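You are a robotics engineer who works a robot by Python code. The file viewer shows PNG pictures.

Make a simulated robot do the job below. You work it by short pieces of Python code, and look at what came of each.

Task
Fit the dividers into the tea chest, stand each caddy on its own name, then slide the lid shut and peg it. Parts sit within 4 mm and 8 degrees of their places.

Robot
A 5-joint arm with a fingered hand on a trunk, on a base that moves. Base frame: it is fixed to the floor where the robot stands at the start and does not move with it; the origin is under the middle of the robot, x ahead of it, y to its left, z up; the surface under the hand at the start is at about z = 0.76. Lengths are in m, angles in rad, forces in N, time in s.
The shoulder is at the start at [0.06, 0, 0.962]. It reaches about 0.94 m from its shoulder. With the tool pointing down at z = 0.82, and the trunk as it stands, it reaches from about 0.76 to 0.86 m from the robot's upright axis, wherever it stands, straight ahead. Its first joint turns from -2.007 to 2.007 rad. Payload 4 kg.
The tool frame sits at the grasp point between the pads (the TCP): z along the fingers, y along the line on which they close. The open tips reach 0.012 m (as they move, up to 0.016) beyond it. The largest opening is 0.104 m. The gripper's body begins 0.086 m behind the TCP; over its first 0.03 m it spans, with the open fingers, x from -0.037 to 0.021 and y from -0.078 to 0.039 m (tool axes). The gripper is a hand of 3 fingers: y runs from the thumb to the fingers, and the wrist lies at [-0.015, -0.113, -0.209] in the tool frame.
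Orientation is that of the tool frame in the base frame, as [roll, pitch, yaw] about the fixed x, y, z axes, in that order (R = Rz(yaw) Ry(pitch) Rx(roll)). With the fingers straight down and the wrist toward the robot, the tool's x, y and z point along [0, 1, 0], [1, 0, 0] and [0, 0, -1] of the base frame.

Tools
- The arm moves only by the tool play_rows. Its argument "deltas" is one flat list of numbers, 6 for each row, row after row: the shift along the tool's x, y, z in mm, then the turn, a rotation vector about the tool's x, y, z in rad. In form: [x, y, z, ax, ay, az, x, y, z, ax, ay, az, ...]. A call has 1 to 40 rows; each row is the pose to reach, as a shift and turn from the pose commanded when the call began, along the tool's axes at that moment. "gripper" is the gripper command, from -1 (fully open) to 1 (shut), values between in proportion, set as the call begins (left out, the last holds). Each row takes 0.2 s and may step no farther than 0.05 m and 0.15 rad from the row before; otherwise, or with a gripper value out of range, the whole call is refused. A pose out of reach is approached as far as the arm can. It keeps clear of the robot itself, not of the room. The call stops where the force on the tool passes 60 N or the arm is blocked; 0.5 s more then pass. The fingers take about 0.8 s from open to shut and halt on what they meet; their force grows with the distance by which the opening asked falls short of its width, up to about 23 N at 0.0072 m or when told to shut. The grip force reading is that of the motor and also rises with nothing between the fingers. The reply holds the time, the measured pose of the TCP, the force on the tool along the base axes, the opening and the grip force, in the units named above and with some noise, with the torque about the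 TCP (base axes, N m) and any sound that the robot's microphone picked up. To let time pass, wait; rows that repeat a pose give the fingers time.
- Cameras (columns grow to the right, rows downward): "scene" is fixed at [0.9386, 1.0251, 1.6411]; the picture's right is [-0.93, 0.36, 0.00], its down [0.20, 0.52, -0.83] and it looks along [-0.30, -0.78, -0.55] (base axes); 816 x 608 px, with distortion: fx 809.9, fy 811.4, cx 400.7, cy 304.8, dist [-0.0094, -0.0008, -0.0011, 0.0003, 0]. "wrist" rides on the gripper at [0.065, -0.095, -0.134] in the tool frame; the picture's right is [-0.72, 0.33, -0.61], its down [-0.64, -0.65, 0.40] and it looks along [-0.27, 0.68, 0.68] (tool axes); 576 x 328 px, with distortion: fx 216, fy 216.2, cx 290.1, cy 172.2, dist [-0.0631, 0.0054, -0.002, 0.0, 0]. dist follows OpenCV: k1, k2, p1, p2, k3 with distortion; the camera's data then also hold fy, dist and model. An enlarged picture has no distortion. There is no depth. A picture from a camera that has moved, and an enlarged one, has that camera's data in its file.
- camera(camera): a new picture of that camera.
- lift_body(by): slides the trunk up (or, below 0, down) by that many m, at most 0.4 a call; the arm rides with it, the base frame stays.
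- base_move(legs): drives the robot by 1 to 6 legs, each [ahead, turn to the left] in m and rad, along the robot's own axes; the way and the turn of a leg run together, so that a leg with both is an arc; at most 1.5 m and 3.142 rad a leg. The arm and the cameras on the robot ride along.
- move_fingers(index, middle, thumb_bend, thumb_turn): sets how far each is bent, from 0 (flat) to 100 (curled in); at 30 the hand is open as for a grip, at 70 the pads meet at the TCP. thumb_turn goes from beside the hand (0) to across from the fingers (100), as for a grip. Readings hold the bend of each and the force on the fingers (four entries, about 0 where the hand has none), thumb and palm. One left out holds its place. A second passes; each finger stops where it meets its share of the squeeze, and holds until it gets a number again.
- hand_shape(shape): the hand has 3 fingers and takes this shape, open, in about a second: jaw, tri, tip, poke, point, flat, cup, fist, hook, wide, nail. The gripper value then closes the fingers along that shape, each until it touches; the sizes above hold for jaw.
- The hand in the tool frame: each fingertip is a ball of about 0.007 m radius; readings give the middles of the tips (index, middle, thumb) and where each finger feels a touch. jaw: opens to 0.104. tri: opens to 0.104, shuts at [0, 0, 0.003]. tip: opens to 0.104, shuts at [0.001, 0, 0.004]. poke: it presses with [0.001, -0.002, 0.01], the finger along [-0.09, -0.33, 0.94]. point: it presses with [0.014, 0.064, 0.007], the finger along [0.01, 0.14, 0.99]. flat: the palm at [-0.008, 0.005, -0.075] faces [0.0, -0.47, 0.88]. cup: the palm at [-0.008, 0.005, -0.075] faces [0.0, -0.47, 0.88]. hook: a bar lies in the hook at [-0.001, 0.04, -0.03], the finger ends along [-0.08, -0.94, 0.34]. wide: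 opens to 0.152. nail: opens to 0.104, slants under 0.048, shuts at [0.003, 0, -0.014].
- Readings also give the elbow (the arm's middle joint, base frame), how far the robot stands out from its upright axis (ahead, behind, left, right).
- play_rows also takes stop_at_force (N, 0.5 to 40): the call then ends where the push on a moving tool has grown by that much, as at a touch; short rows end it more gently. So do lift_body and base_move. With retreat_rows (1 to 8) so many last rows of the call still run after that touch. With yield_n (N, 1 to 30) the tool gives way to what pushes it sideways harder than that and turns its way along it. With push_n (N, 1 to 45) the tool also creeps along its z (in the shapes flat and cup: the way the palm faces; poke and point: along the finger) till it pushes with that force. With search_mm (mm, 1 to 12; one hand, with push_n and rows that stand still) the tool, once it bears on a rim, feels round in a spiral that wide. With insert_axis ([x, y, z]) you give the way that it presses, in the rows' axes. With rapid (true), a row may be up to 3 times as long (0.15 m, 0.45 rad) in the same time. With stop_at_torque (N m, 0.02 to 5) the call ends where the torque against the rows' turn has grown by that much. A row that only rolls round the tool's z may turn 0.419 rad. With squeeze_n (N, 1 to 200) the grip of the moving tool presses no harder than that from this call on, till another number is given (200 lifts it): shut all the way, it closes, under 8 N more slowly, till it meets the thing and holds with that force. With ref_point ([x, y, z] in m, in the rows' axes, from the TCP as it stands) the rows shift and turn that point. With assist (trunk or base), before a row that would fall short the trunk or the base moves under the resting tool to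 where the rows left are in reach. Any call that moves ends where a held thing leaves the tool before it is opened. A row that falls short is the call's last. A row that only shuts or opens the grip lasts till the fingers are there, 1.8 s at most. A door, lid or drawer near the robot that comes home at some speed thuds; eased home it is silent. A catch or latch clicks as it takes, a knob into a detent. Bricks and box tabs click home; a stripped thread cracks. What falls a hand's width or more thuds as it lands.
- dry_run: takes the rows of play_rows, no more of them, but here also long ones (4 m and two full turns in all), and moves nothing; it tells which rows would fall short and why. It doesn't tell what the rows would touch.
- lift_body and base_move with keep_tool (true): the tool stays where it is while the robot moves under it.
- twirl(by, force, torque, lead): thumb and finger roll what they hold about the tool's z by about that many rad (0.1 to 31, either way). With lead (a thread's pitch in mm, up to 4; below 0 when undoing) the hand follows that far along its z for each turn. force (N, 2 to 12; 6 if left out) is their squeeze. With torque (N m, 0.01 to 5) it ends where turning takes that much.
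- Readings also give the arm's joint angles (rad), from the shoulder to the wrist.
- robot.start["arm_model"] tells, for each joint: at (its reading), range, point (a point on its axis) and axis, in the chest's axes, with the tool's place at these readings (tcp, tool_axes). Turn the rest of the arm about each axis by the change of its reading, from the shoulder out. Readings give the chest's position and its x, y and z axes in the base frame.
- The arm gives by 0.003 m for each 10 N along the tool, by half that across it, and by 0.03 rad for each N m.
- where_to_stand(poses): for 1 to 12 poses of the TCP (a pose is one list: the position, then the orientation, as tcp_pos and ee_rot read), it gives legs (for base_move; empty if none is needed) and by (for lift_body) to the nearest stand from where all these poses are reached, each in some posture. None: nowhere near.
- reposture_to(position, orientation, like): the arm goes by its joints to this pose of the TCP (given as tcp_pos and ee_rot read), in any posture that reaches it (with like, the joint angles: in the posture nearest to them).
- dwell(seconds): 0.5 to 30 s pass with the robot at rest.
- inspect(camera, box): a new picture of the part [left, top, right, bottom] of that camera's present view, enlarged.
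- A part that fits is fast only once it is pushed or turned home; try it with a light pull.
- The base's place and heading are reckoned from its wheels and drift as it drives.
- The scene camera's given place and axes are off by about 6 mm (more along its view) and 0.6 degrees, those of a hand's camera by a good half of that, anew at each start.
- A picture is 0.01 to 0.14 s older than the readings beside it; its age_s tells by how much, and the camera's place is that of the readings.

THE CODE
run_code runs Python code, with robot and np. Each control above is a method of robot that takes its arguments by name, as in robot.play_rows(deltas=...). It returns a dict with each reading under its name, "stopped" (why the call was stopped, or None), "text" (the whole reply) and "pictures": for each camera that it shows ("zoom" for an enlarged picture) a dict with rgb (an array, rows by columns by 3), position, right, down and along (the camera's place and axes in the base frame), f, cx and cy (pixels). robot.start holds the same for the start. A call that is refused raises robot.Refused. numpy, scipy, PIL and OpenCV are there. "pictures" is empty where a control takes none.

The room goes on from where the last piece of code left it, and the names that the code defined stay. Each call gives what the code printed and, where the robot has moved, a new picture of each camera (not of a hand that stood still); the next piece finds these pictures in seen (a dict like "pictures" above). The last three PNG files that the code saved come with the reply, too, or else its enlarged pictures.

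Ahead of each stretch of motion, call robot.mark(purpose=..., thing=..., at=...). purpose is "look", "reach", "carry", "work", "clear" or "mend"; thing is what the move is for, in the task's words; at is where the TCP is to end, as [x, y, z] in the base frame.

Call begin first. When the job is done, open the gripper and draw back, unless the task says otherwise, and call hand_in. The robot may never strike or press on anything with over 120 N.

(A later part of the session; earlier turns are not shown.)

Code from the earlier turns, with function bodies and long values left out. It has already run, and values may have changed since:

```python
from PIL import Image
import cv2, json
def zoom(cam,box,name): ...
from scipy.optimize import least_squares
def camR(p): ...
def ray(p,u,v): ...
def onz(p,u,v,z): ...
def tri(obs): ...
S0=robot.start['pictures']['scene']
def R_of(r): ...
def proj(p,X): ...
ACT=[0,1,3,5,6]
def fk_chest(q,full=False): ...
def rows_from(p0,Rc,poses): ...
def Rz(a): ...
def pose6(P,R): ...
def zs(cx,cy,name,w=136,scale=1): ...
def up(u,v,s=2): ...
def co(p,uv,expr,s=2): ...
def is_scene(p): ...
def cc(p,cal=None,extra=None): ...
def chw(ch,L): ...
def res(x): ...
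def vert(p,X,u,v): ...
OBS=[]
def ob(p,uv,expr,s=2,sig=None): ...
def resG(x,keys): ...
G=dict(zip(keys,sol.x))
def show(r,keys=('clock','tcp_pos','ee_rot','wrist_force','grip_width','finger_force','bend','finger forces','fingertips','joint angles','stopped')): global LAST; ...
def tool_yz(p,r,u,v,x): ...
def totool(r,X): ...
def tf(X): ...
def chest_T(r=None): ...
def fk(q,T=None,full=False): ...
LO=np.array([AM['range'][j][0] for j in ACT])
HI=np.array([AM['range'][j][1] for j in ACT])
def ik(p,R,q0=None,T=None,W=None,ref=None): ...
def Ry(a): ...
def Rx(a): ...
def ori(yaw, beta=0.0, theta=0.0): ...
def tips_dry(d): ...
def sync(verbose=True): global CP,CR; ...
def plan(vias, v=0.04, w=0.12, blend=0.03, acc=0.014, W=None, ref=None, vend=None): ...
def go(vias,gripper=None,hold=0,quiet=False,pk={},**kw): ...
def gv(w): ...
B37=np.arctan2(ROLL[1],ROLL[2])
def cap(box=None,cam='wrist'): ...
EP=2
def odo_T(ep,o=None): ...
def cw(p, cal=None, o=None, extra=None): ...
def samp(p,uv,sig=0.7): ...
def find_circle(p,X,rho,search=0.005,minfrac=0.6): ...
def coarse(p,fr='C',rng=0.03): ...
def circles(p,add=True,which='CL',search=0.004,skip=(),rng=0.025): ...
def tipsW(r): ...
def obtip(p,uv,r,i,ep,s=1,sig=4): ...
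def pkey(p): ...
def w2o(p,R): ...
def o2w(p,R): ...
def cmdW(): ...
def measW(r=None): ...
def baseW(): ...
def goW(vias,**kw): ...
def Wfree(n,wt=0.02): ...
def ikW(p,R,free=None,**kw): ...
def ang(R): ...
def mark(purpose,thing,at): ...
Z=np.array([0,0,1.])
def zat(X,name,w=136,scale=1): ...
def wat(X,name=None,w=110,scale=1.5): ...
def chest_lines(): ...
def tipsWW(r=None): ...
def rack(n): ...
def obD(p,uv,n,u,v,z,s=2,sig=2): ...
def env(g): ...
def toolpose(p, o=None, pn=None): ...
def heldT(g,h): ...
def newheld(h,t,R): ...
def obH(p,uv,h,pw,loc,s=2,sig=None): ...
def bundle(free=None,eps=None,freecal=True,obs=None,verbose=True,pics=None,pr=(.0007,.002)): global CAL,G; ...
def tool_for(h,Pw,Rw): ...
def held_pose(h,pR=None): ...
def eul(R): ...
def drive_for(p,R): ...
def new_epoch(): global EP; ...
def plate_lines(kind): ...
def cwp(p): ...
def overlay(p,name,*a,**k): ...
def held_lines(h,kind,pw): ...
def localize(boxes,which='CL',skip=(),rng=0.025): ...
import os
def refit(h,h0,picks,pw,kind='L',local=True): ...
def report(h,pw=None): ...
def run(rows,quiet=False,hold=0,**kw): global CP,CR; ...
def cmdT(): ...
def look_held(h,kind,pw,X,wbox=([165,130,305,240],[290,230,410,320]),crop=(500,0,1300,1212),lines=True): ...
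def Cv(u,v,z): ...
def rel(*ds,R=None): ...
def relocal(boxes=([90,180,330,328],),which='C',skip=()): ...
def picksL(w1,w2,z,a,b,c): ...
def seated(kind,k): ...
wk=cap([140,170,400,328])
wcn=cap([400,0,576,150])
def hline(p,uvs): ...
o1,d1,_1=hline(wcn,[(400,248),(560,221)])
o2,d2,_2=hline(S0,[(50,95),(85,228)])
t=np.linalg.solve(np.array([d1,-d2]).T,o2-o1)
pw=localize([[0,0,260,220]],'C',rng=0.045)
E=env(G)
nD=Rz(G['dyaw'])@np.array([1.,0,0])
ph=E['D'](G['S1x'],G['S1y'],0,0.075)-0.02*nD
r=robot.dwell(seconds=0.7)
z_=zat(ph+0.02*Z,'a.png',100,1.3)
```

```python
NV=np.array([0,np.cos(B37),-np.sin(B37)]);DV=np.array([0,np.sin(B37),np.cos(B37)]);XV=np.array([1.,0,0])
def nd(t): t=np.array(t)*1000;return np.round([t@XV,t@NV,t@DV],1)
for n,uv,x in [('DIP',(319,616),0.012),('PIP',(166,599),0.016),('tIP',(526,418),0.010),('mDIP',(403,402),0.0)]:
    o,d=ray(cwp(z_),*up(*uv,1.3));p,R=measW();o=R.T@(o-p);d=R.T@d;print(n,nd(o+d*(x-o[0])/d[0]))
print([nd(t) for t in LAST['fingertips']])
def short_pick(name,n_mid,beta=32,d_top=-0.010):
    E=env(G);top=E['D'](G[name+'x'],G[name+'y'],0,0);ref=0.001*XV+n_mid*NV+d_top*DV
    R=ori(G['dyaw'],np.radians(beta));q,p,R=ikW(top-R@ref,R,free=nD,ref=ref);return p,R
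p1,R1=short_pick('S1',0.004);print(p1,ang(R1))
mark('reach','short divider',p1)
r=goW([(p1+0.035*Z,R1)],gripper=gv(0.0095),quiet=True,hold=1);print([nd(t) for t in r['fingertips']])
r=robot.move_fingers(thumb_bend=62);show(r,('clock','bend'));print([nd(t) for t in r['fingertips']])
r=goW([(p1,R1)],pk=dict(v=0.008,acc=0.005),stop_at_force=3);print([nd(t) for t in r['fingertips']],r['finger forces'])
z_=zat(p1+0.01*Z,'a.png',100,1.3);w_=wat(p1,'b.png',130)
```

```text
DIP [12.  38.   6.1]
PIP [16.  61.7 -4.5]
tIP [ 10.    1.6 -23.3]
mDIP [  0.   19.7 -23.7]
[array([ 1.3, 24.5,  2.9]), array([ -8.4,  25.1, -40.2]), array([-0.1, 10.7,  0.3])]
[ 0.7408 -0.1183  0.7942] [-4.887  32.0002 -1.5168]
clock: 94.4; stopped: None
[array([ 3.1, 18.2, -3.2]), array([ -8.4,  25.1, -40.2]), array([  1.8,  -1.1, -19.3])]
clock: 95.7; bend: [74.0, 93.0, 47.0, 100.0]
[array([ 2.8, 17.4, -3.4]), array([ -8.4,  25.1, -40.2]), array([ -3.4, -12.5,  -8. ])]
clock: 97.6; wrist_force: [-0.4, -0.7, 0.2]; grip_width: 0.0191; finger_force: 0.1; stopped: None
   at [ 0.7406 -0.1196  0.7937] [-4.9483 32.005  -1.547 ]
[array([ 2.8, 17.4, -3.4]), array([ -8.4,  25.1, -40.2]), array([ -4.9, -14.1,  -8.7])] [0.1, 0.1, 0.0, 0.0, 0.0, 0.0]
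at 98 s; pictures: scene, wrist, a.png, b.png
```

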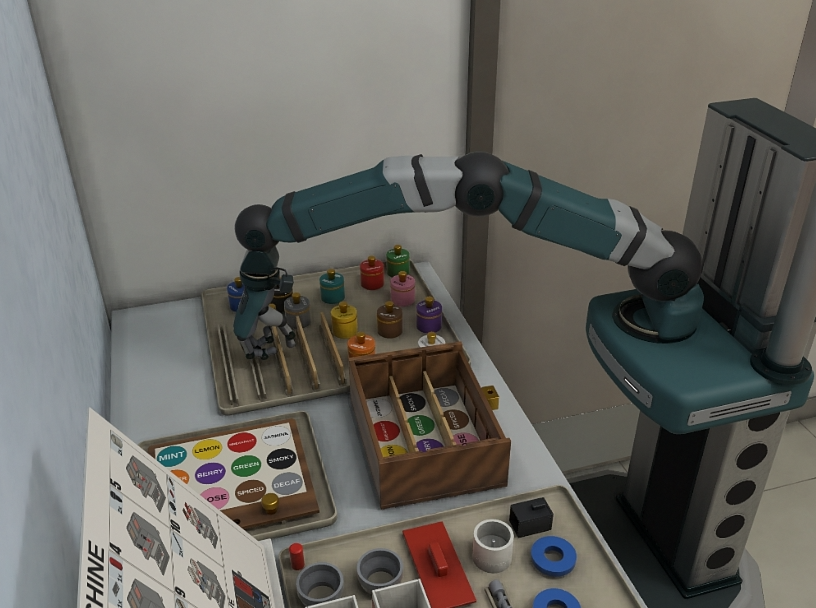

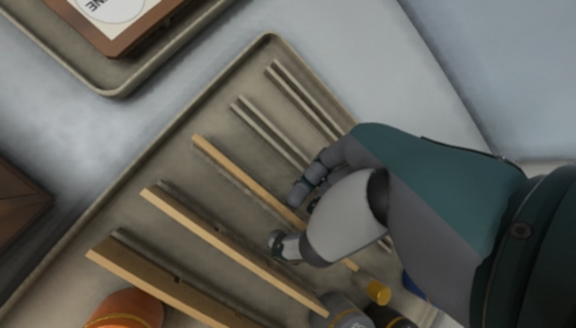

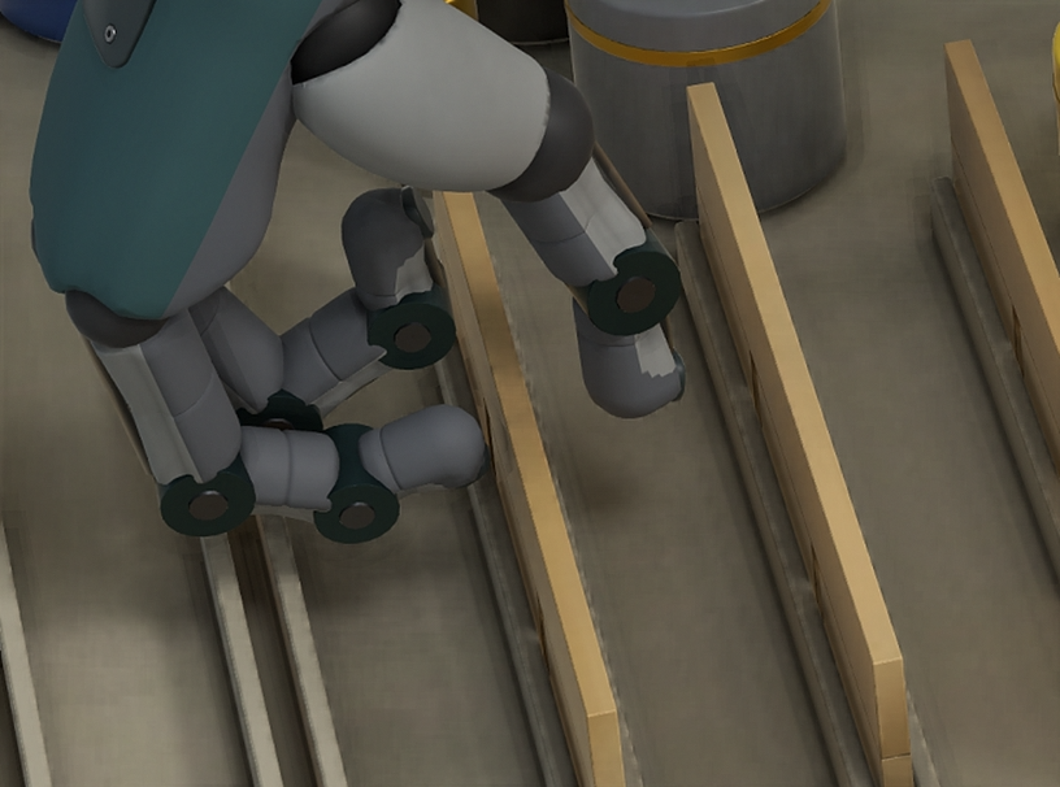

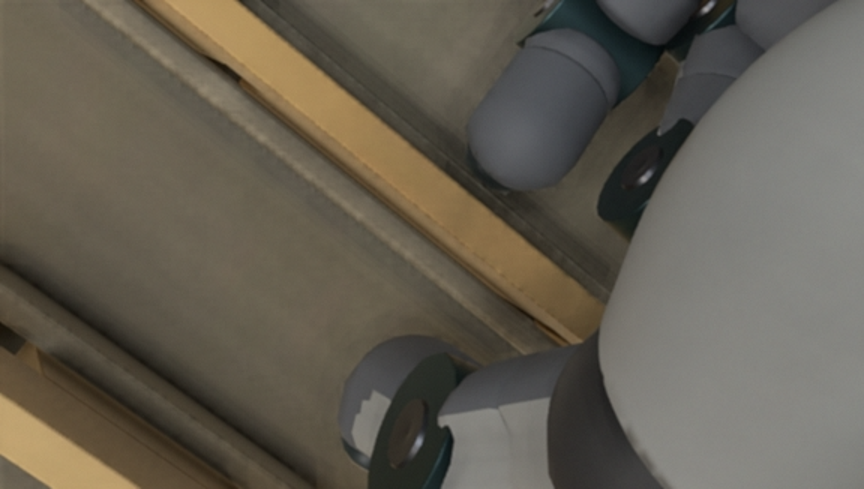

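```python
p2,R2=short_pick('S1',0.0095)
r=goW([(p2,R2)],pk=dict(acc=0.005),quiet=True)
r=robot.move_fingers(thumb_bend=71,thumb_turn=98);show(r,('clock','bend','finger forces','wrist_force'));print([nd(t) for t in r['fingertips']])
z_=zat(p1+0.01*Z,'a.png',100,1.3);w_=wat(p1,'b.png',130)
```

```text
clock: 98.4; stopped: None
clock: 99.2; bend: [74.0, 93.0, 75.0, 100.0]; finger forces: [0.0, 0.0, 0.1, 0.0, 0.0, 0.1]; wrist_force: [0.3, -0.5, 0.7]
[array([ 2.8, 17.4, -3.4]), array([ -8.4,  25.1, -40.2]), array([ 2.8, -5.4, -1.2])]
at 99 s; pictures: scene, wrist, a.png, b.png
```

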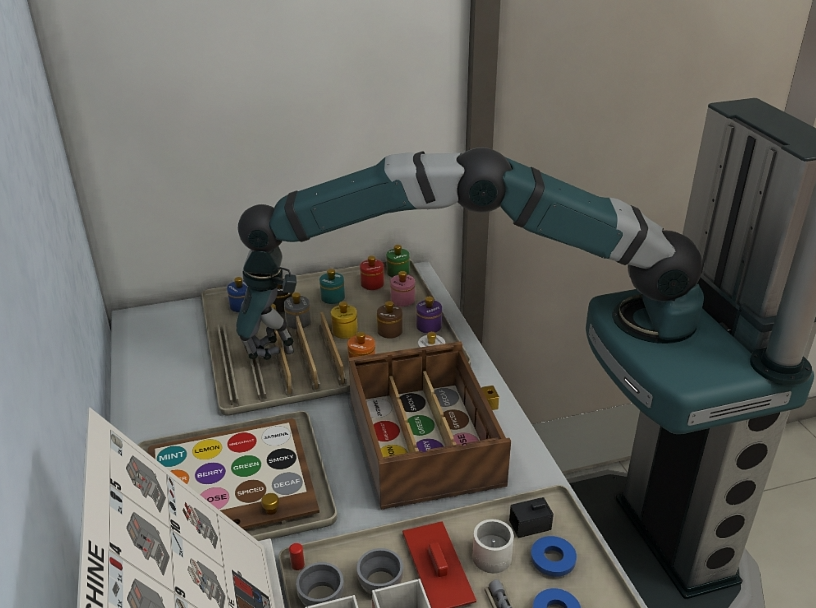

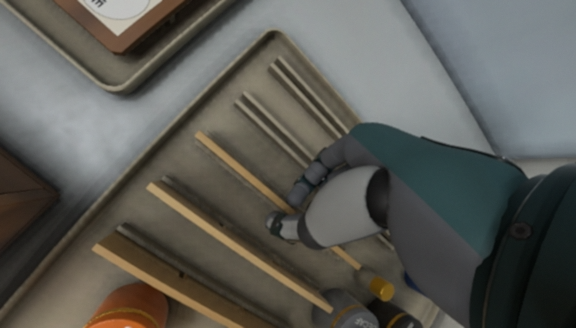

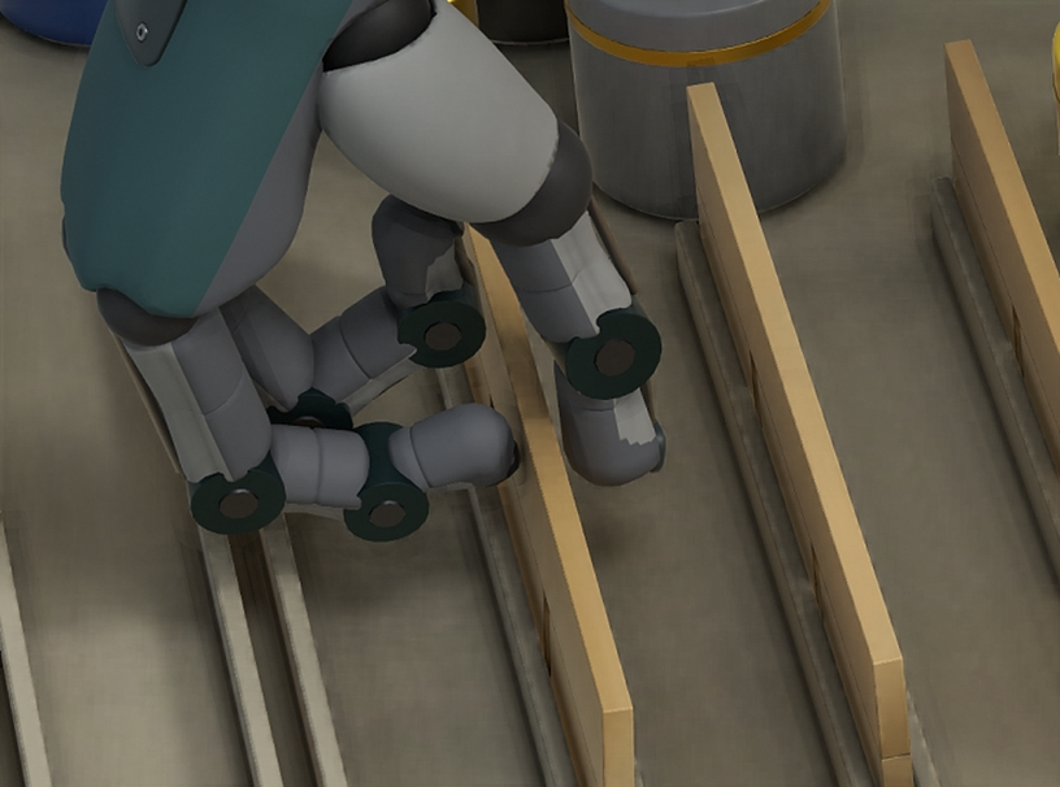

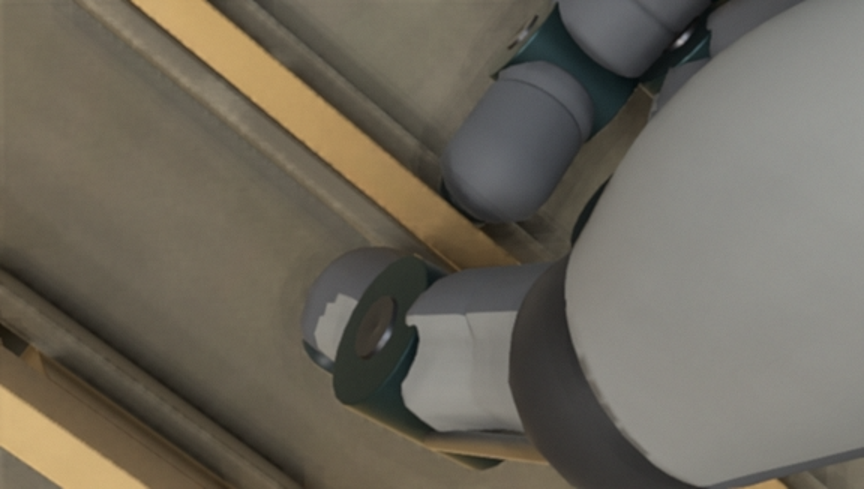

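```python
def fing(r):
    print('bend',r['bend'],'forces',r['finger forces'],'tips',[nd(t) for t in r['fingertips']],'wrist',r['wrist_force'],[[nd(t) for t in json.loads(l[6:].replace('None','null')) if t] for l in r['text'].split('\n') if l.startswith('touch:')])
r=robot.move_fingers(thumb_bend=77);show(r,('clock',));fing(r)
z_=zat(p1+0.01*Z,'a.png',100,1.3);w_=wat(p1,'b.png',130)
```

```text
clock: 100.3
Traceback (most recent call last):
  File "code52", line 4, in <module>
    r=robot.move_fingers(thumb_bend=77);show(r,('clock',));fing(r)
                                                           ~~~~^^^
  File "code52", line 3, in fing
    print('bend',r['bend'],'forces',r['finger forces'],'tips',[nd(t) for t in r['fingertips']],'wrist',r['wrist_force'],[[nd(t) for t in json.loads(l[6:].replace('None','null')) if t] for l in r['text'].split('\n') if l.startswith('touch:')])
                                                                                                                                         ~~~~~~~~~~^^^^^^^^^^^^^^^^^^^^^^^^^^^^^^
json.decoder.JSONDecodeError: Expecting value: line 1 column 29 (char 28)
at 100 s; pictures: scene, wrist
```

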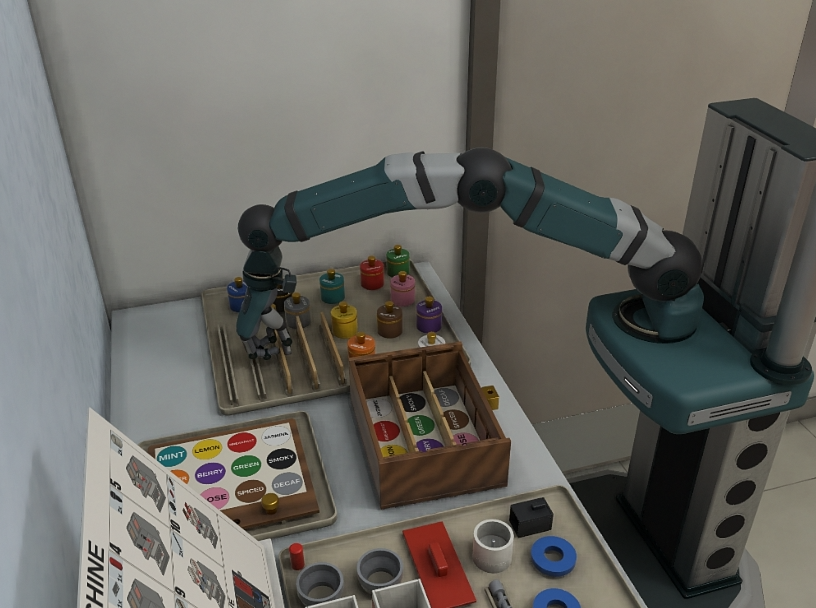

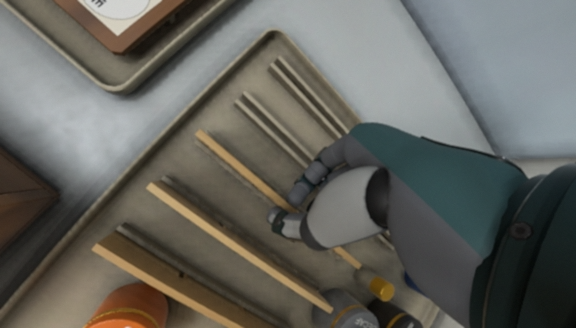

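```python
def fing(r):
    print('bend',r['bend'],'forces',r['finger forces'],'tips',[nd(t).tolist() for t in r['fingertips']],'wrist',r['wrist_force'],'touch',[nd(t).tolist() if t is not None and not isinstance(t,str) else None for t in r.get('touch',[])])
fing(r)
z_=zat(p1+0.01*Z,'a.png',100,1.3);w_=wat(p1,'b.png',130)
```

```text
bend [73.0, 93.0, 75.0, 100.0] forces [2.0, 0.1, 0.1, 0.1, 1.8, 0.0] tips [[3.7, 18.1, -2.8], [-8.4, 25.1, -40.2], [5.0, -1.8, -0.2]] wrist [0.0, 0.2, -0.1] touch [[0.7, 10.6, -2.0], None, [4.5, 5.8, -3.0]]
at 100 s; pictures: a.png, b.png
```

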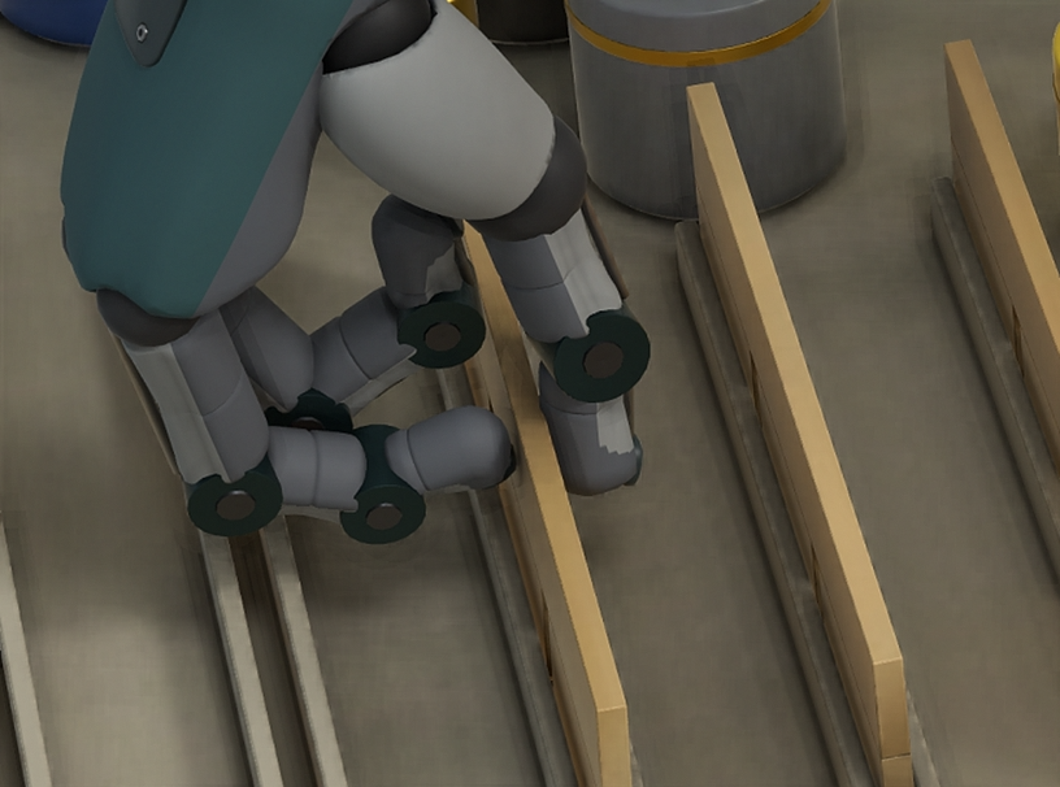

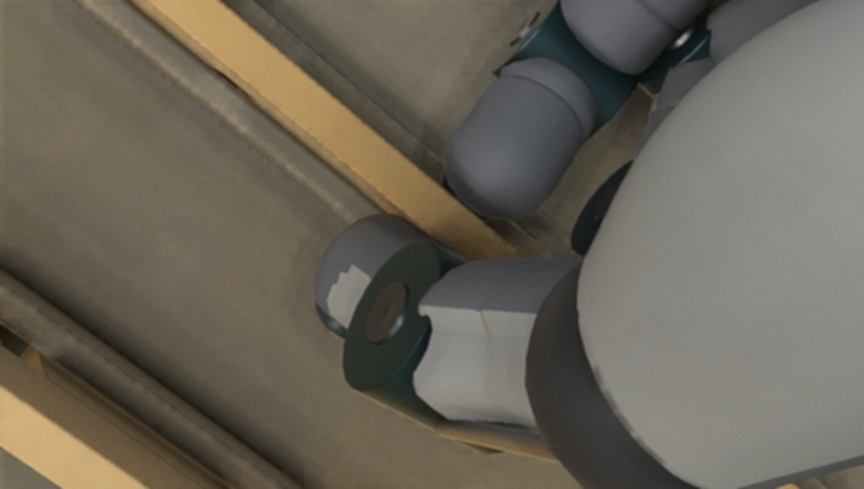

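```python
r=robot.dwell(seconds=0.8);show(r,('clock',));fing(r)
```

```text
clock: 101.1
bend [73.0, 93.0, 74.0, 100.0] forces [2.5, 0.0, 0.0, 0.0, 2.2, 0.0] tips [[3.7, 18.1, -2.8], [-8.4, 25.1, -40.2], [5.1, -0.7, -0.0]] wrist [-0.1, -0.2, -0.1] touch [[0.1, 10.1, -0.6], None, [4.9, 5.9, -1.9]]
at 101 s; pictures: scene, wrist
```

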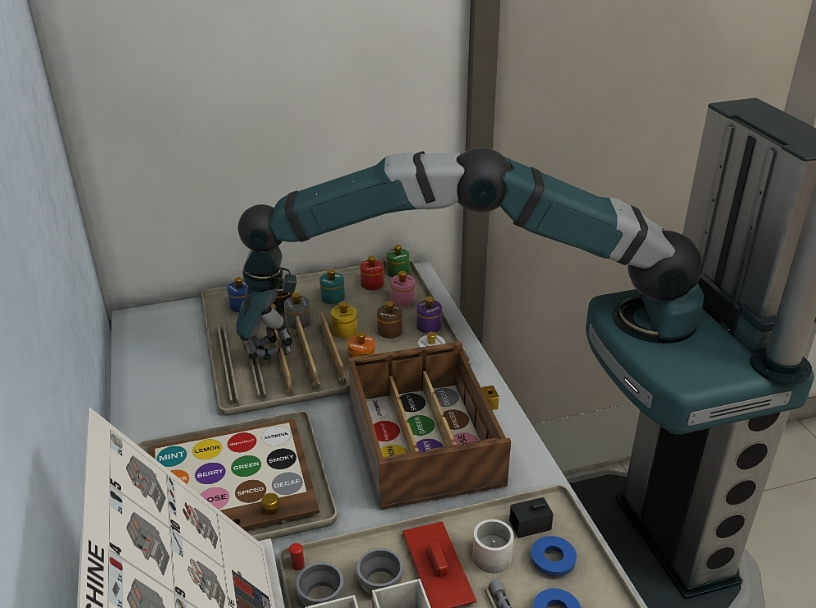

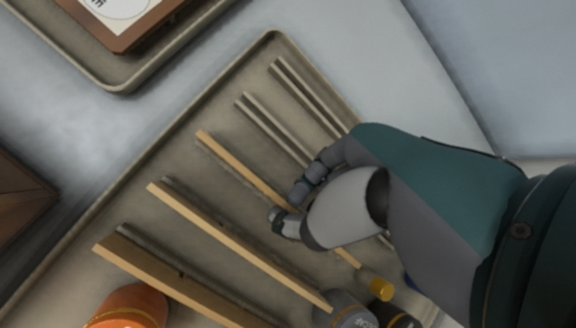

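```python
r=robot.move_fingers(thumb_bend=85,thumb_turn=100);show(r,('clock',));fing(r)
z_=zat(p1+0.01*Z,'a.png',100,1.0)
```

```text
clock: 102.0
bend [73.0, 93.0, 79.0, 100.0] forces [10.4, 0.1, 0.0, 0.1, 11.6, 0.1] tips [[3.2, 20.1, -1.3], [-8.4, 25.1, -40.2], [5.1, 2.8, 0.4]] wrist [-0.5, -0.2, 3.2] touch [[-1.8, 11.9, 1.1], None, [4.6, 8.2, 0.4]]
at 102 s; pictures: scene, wrist, a.png
```

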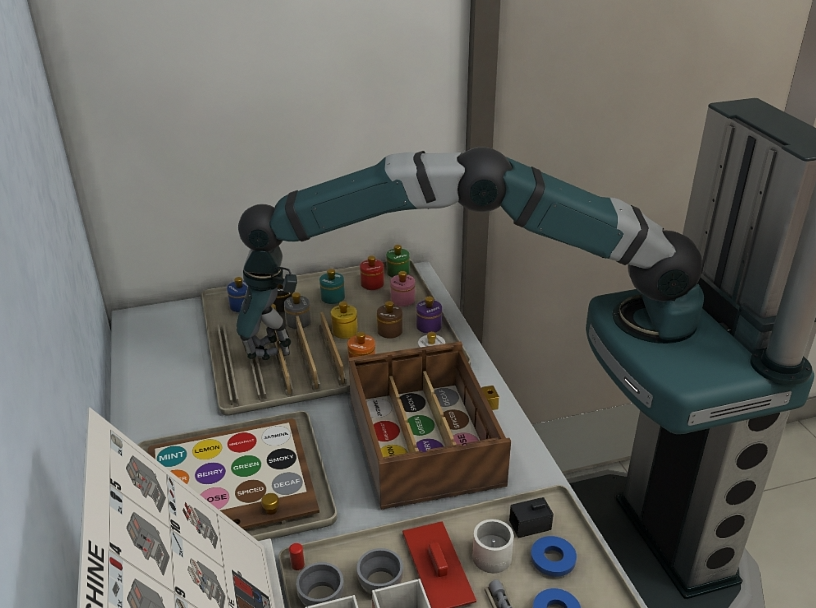

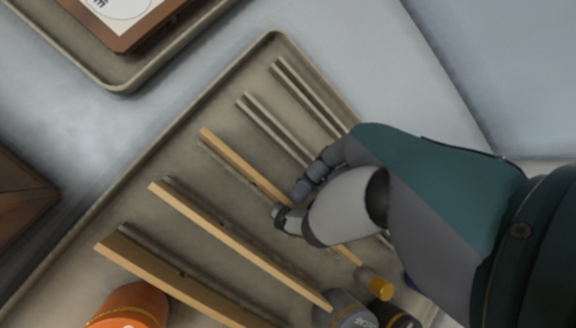

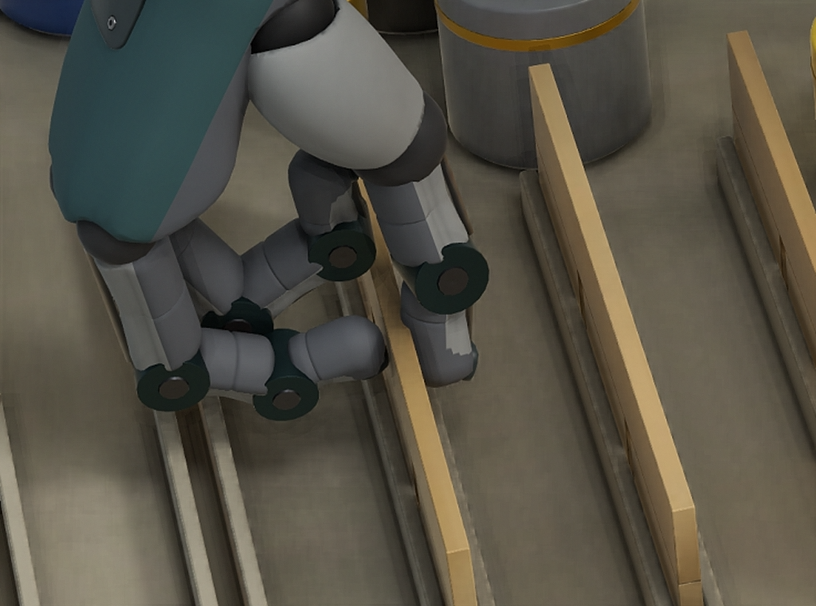

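```python
E=env(G);pm,Rm=measW();newheld('s1',Rm.T@(E['D'](G['S1x'],G['S1y'],0,0)-pm),Rm.T@Rz(G['dyaw']))
mark('carry','short divider',p2+0.055*Z)
r=goW(rel(0.055*Z),pk=dict(v=0.015,acc=0.006));fing(r)
pw=cap([150,80,400,320]);overlay(pw,'b.png',[held_lines('s1','S',pw)],scale=2)
z_=zat(measW()[0],'a.png',136);overlay(z_,'a.png',[held_lines('s1','S',pw)],scale=1.5)
```

```text
clock: 103.6; wrist_force: [-0.4, 0.3, -0.1]; grip_width: 0.0025; finger_force: 10.0; stopped: None
   at [ 0.7364 -0.1174  0.8477] [-4.9483 32.005  -1.547 ]
bend [72.0, 93.0, 79.0, 100.0] forces [10.3, 0.0, 0.0, 0.1, 10.2, 0.0] tips [[2.1, 20.6, -1.0], [-8.4, 25.1, -40.2], [5.6, 2.7, 0.3]] wrist [-0.4, 0.3, -0.1] touch [[4.6, 13.1, 2.9], None, [4.6, 8.3, 2.5]]
at 104 s; pictures: scene, wrist, b.png, a.png
```

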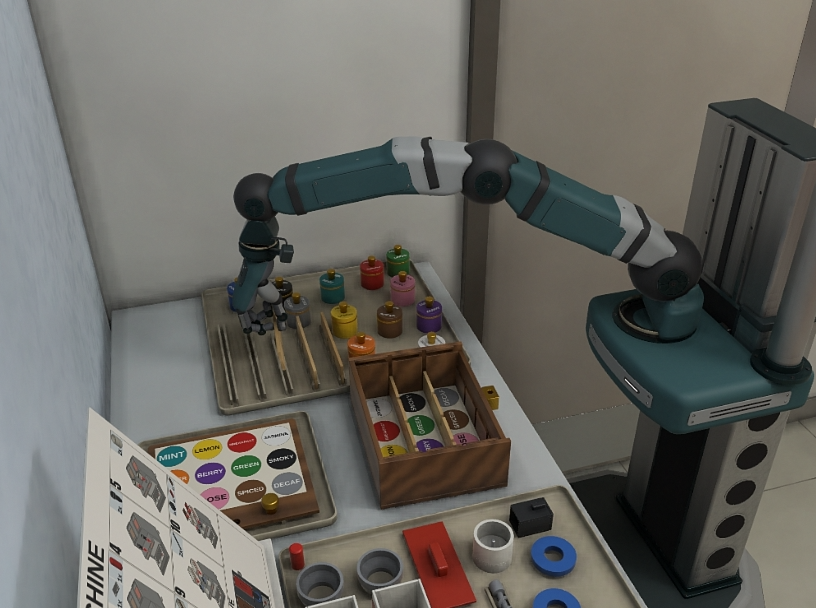

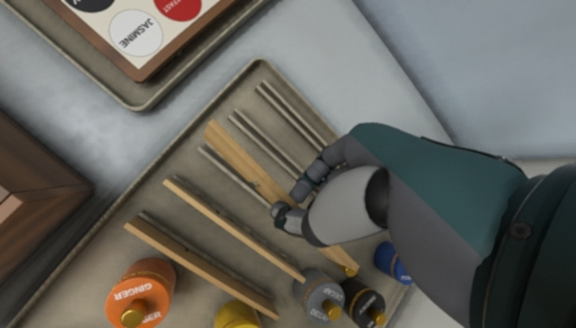

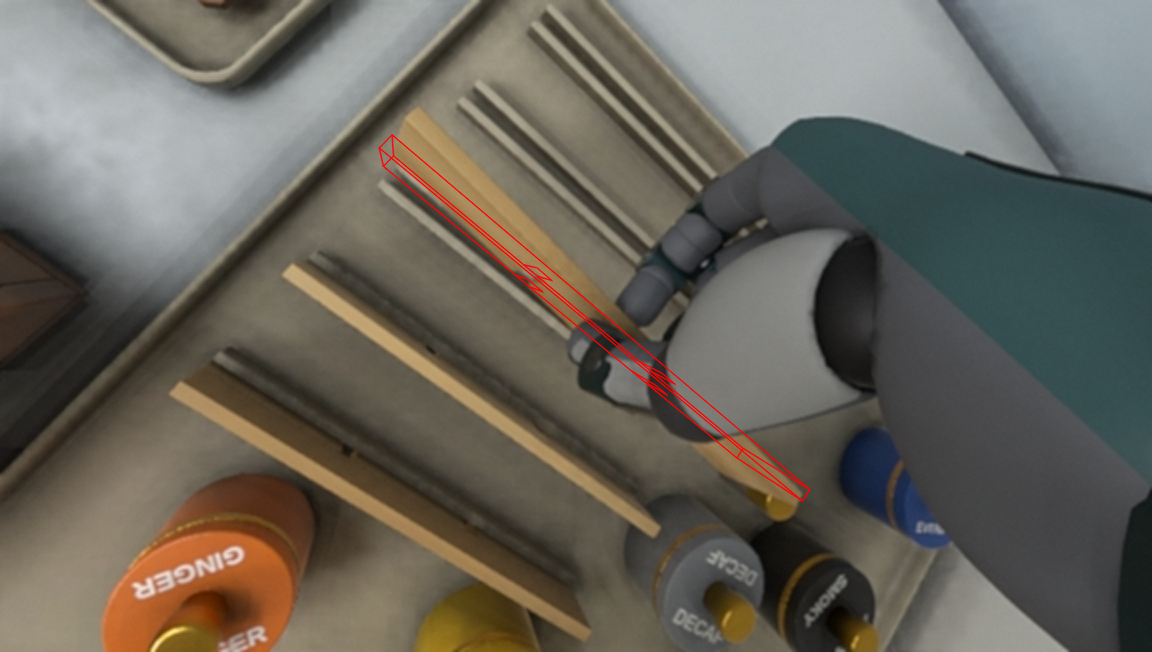

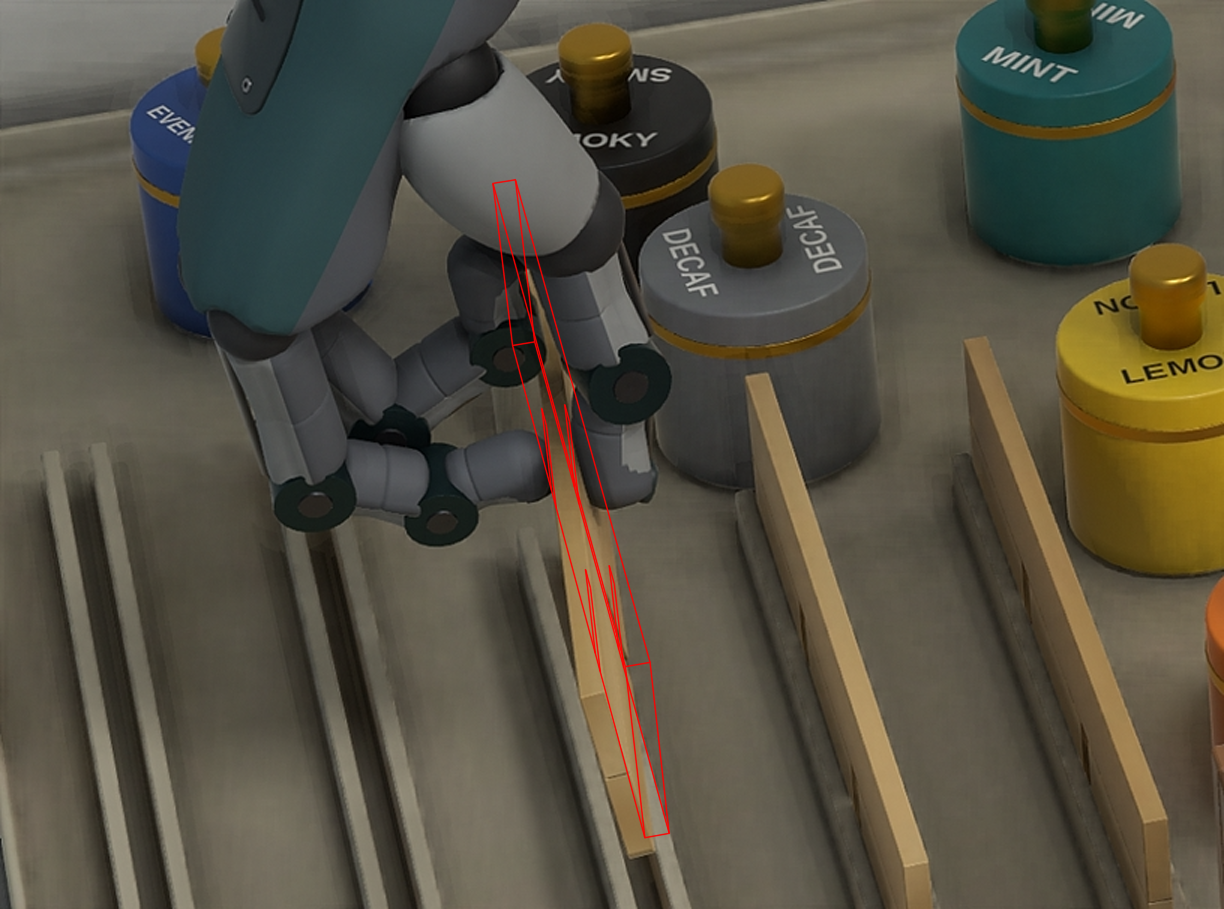

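```python
r=robot.move_fingers(thumb_bend=79);show(r,('clock',));fing(r)
pw=cap([150,80,400,320]);overlay(pw,'b.png',[held_lines('s1','S',pw)],scale=1.5)
z_=zat(measW()[0],'a.png',136);overlay(z_,'a.png',[held_lines('s1','S',pw)],scale=1.5,crop=(200,100,900,900))
```

```text
clock: 104.5
bend [73.0, 93.0, 79.0, 100.0] forces [4.7, 0.0, 0.0, 0.0, 4.7, 0.0] tips [[3.2, 20.2, -1.3], [-8.4, 25.1, -40.2], [5.6, 0.5, -0.1]] wrist [0.3, 0.1, 0.1] touch [[3.6, 12.8, 1.4], None, [5.1, 6.4, 0.5]]
at 105 s; pictures: scene, wrist, b.png, a.png
```

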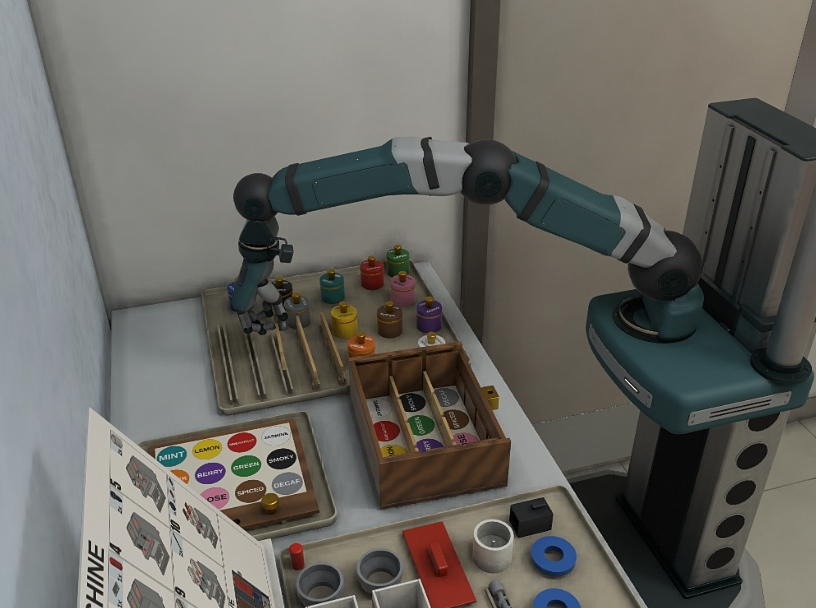

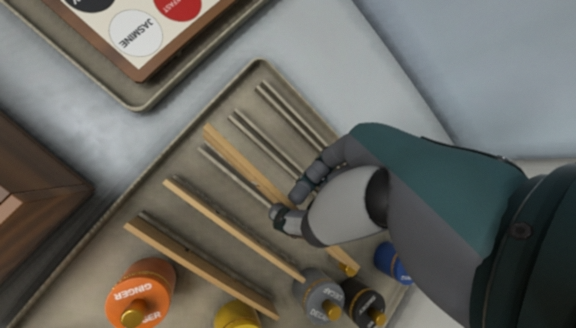

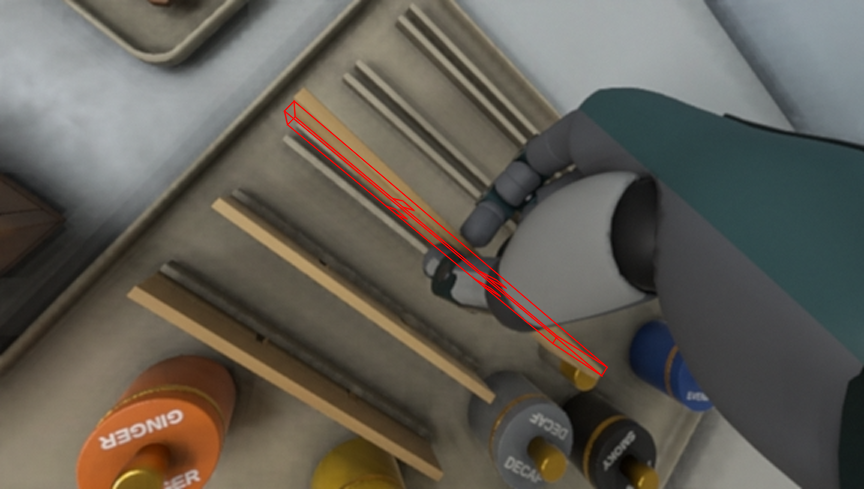

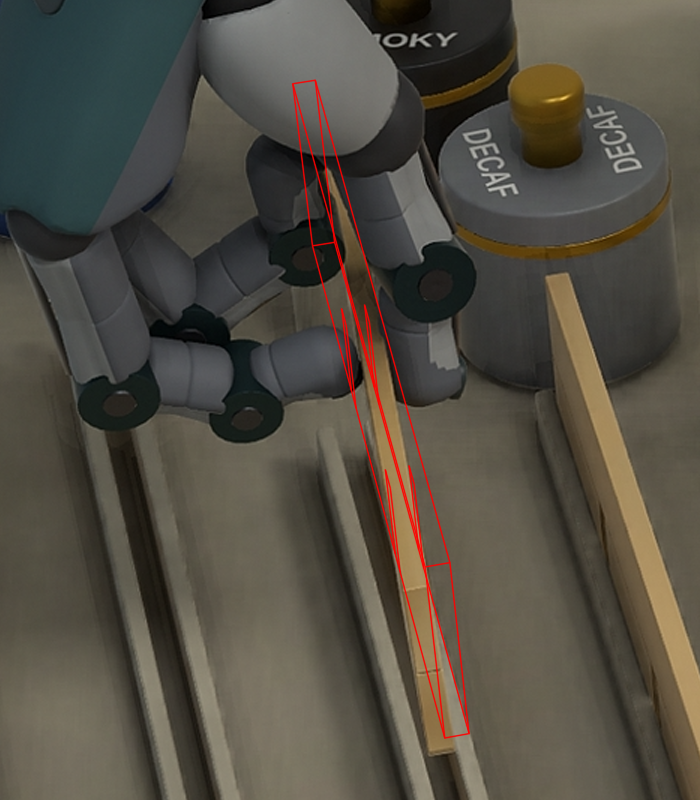

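```python
t,R=heldT(G,'s1');newheld('s1b',t+0.0015*NV,R@Rz(np.radians(-3.5))@Ry(np.radians(2)))
def hand_for(h,Pbot,yaw,inplane=0.0,verbose=True):
    # hand pose that puts the plate's lower edge, level and at this yaw, with its middle at Pbot; the plate's lean is left free
    t,Rh=heldT(G,h);ref=t+Rh@np.array([0,0,-G['dh']]);Rw=Rz(yaw)@Rx(inplane);Ro,to=odo_T(EP);q=np.array(LAST['joint angles'])
    al=Rw[:,1];Rg=ori(yaw,B37)
    q,_,_=ik(*w2o(Pbot-Rg@ref,Rg),q0=np.r_[q[:6],np.clip(q[6]-((yaw-np.radians(ang(measW()[1])[0])+np.pi)%(2*np.pi)-np.pi),-2.9,2.9)])
    def f(x):
        qq=q.copy();qq[ACT]=x;p,R=o2w(*fk(qq));return np.r_[(p+R@ref-Pbot)*100,np.cross(R@Rh[:,1],al)]
    s=least_squares(f,q[ACT],bounds=(LO,HI));q[ACT]=s.x;p,R=o2w(*fk(q))
    if verbose: print('hand',p,ang(R),'q',q,'plate yaw,inplane,lean',eul(Rz(-yaw)@R@Rh))
    return p,R
E=env(G);YS=G['yaw']+np.pi/2
ph,Rh=hand_for('s1b',E['C'](0,-G['p'],G['H']+0.010),YS)
mark('carry','short divider',ph)
p0,Rc0=cmdW()
r=goW([(p0+np.array([-0.025,0.01,0.055]),ori(G['dyaw'],B37)),(ph+0.012*Z,Rh),(ph,Rh)],pk=dict(v=0.03,w=0.11,acc=0.008,blend=0.025),hold=1);fing(r)
pw=relocal(([60,60,400,328],),'C')
overlay(pw,'b.png',[held_lines('s1b','S',pw)],scale=2)
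z_=zat(E['C'](0,-G['p'],0.085),'a.png',136);overlay(z_,'a.png',[held_lines('s1b','S',pw)],scale=1.5)
```

```text
hand [0.5766 0.093  0.8935] [85.699  36.8599 -1.2975] q [-0.1129  0.2548  0.      1.8587  0.      1.0053 -1.4701] plate yaw,inplane,lean [-0.      0.      6.8631]
clock: 108.9; wrist_force: [-0.3, 0.4, -0.2]; grip_width: 0.0035; finger_force: 4.5; stopped: None
   at [0.5763 0.0928 0.8945] [85.4645 36.9897 -1.1459]
bend [73.0, 93.0, 79.0, 100.0] forces [4.7, 0.0, 0.1, 0.0, 4.7, 0.1] tips [[3.2, 20.2, -1.3], [-8.4, 25.1, -40.2], [5.6, 0.5, -0.1]] wrist [-0.3, 0.4, -0.2] touch [[4.9, 12.6, 1.5], None, [5.7, 7.0, 1.2]]
7 circles
at 109 s; pictures: scene, wrist, b.png, a.png
```

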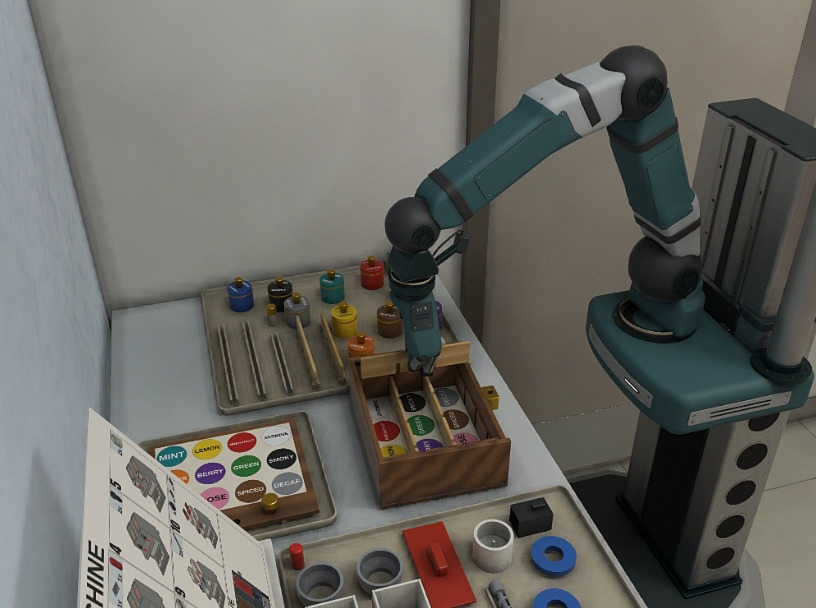

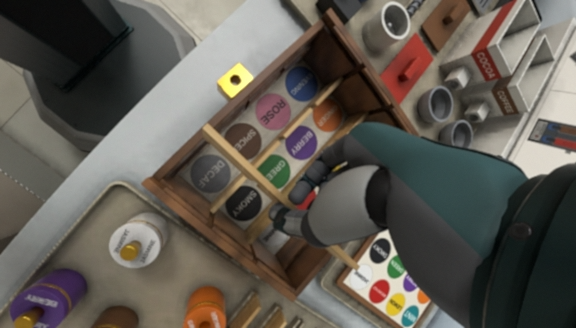

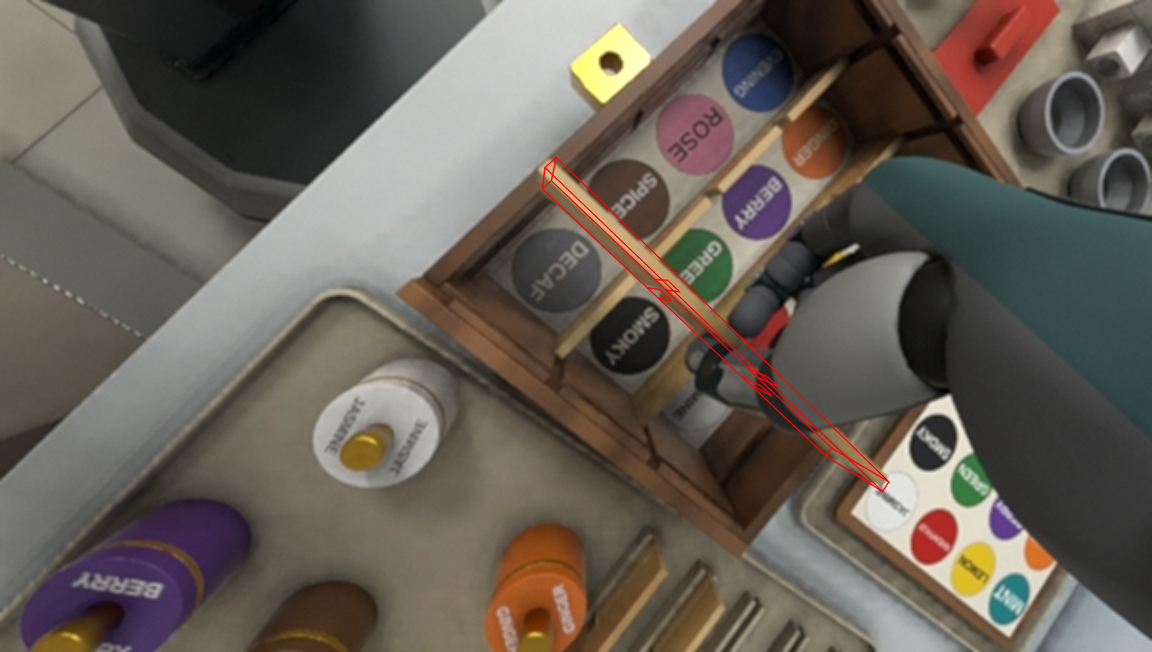

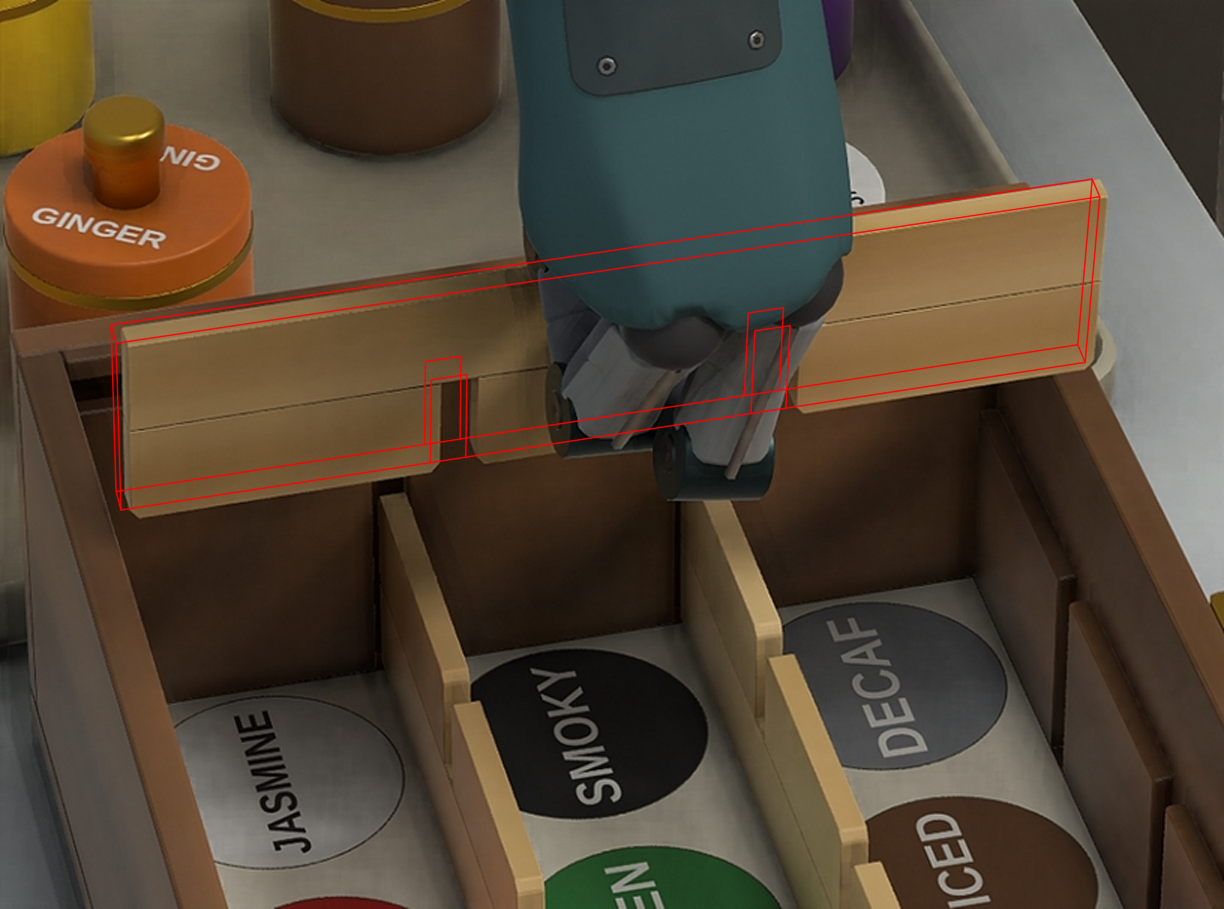

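```python
zS=z_
def wpair(b1=[175,105,265,165],b2=[310,225,390,290],L_=()):
    ims=[];ws=[]
    for b in (b1,b2):
        w=cap(b);ws.append(w);overlay(w,'t.png',L_,scale=1.5);ims.append(np.array(Image.open('t.png')))
    os.remove('t.png');Image.fromarray(np.vstack(ims)).save('b.png');return ws
w1,w2=wpair()
```

```text
at 109 s; pictures: b.png
```

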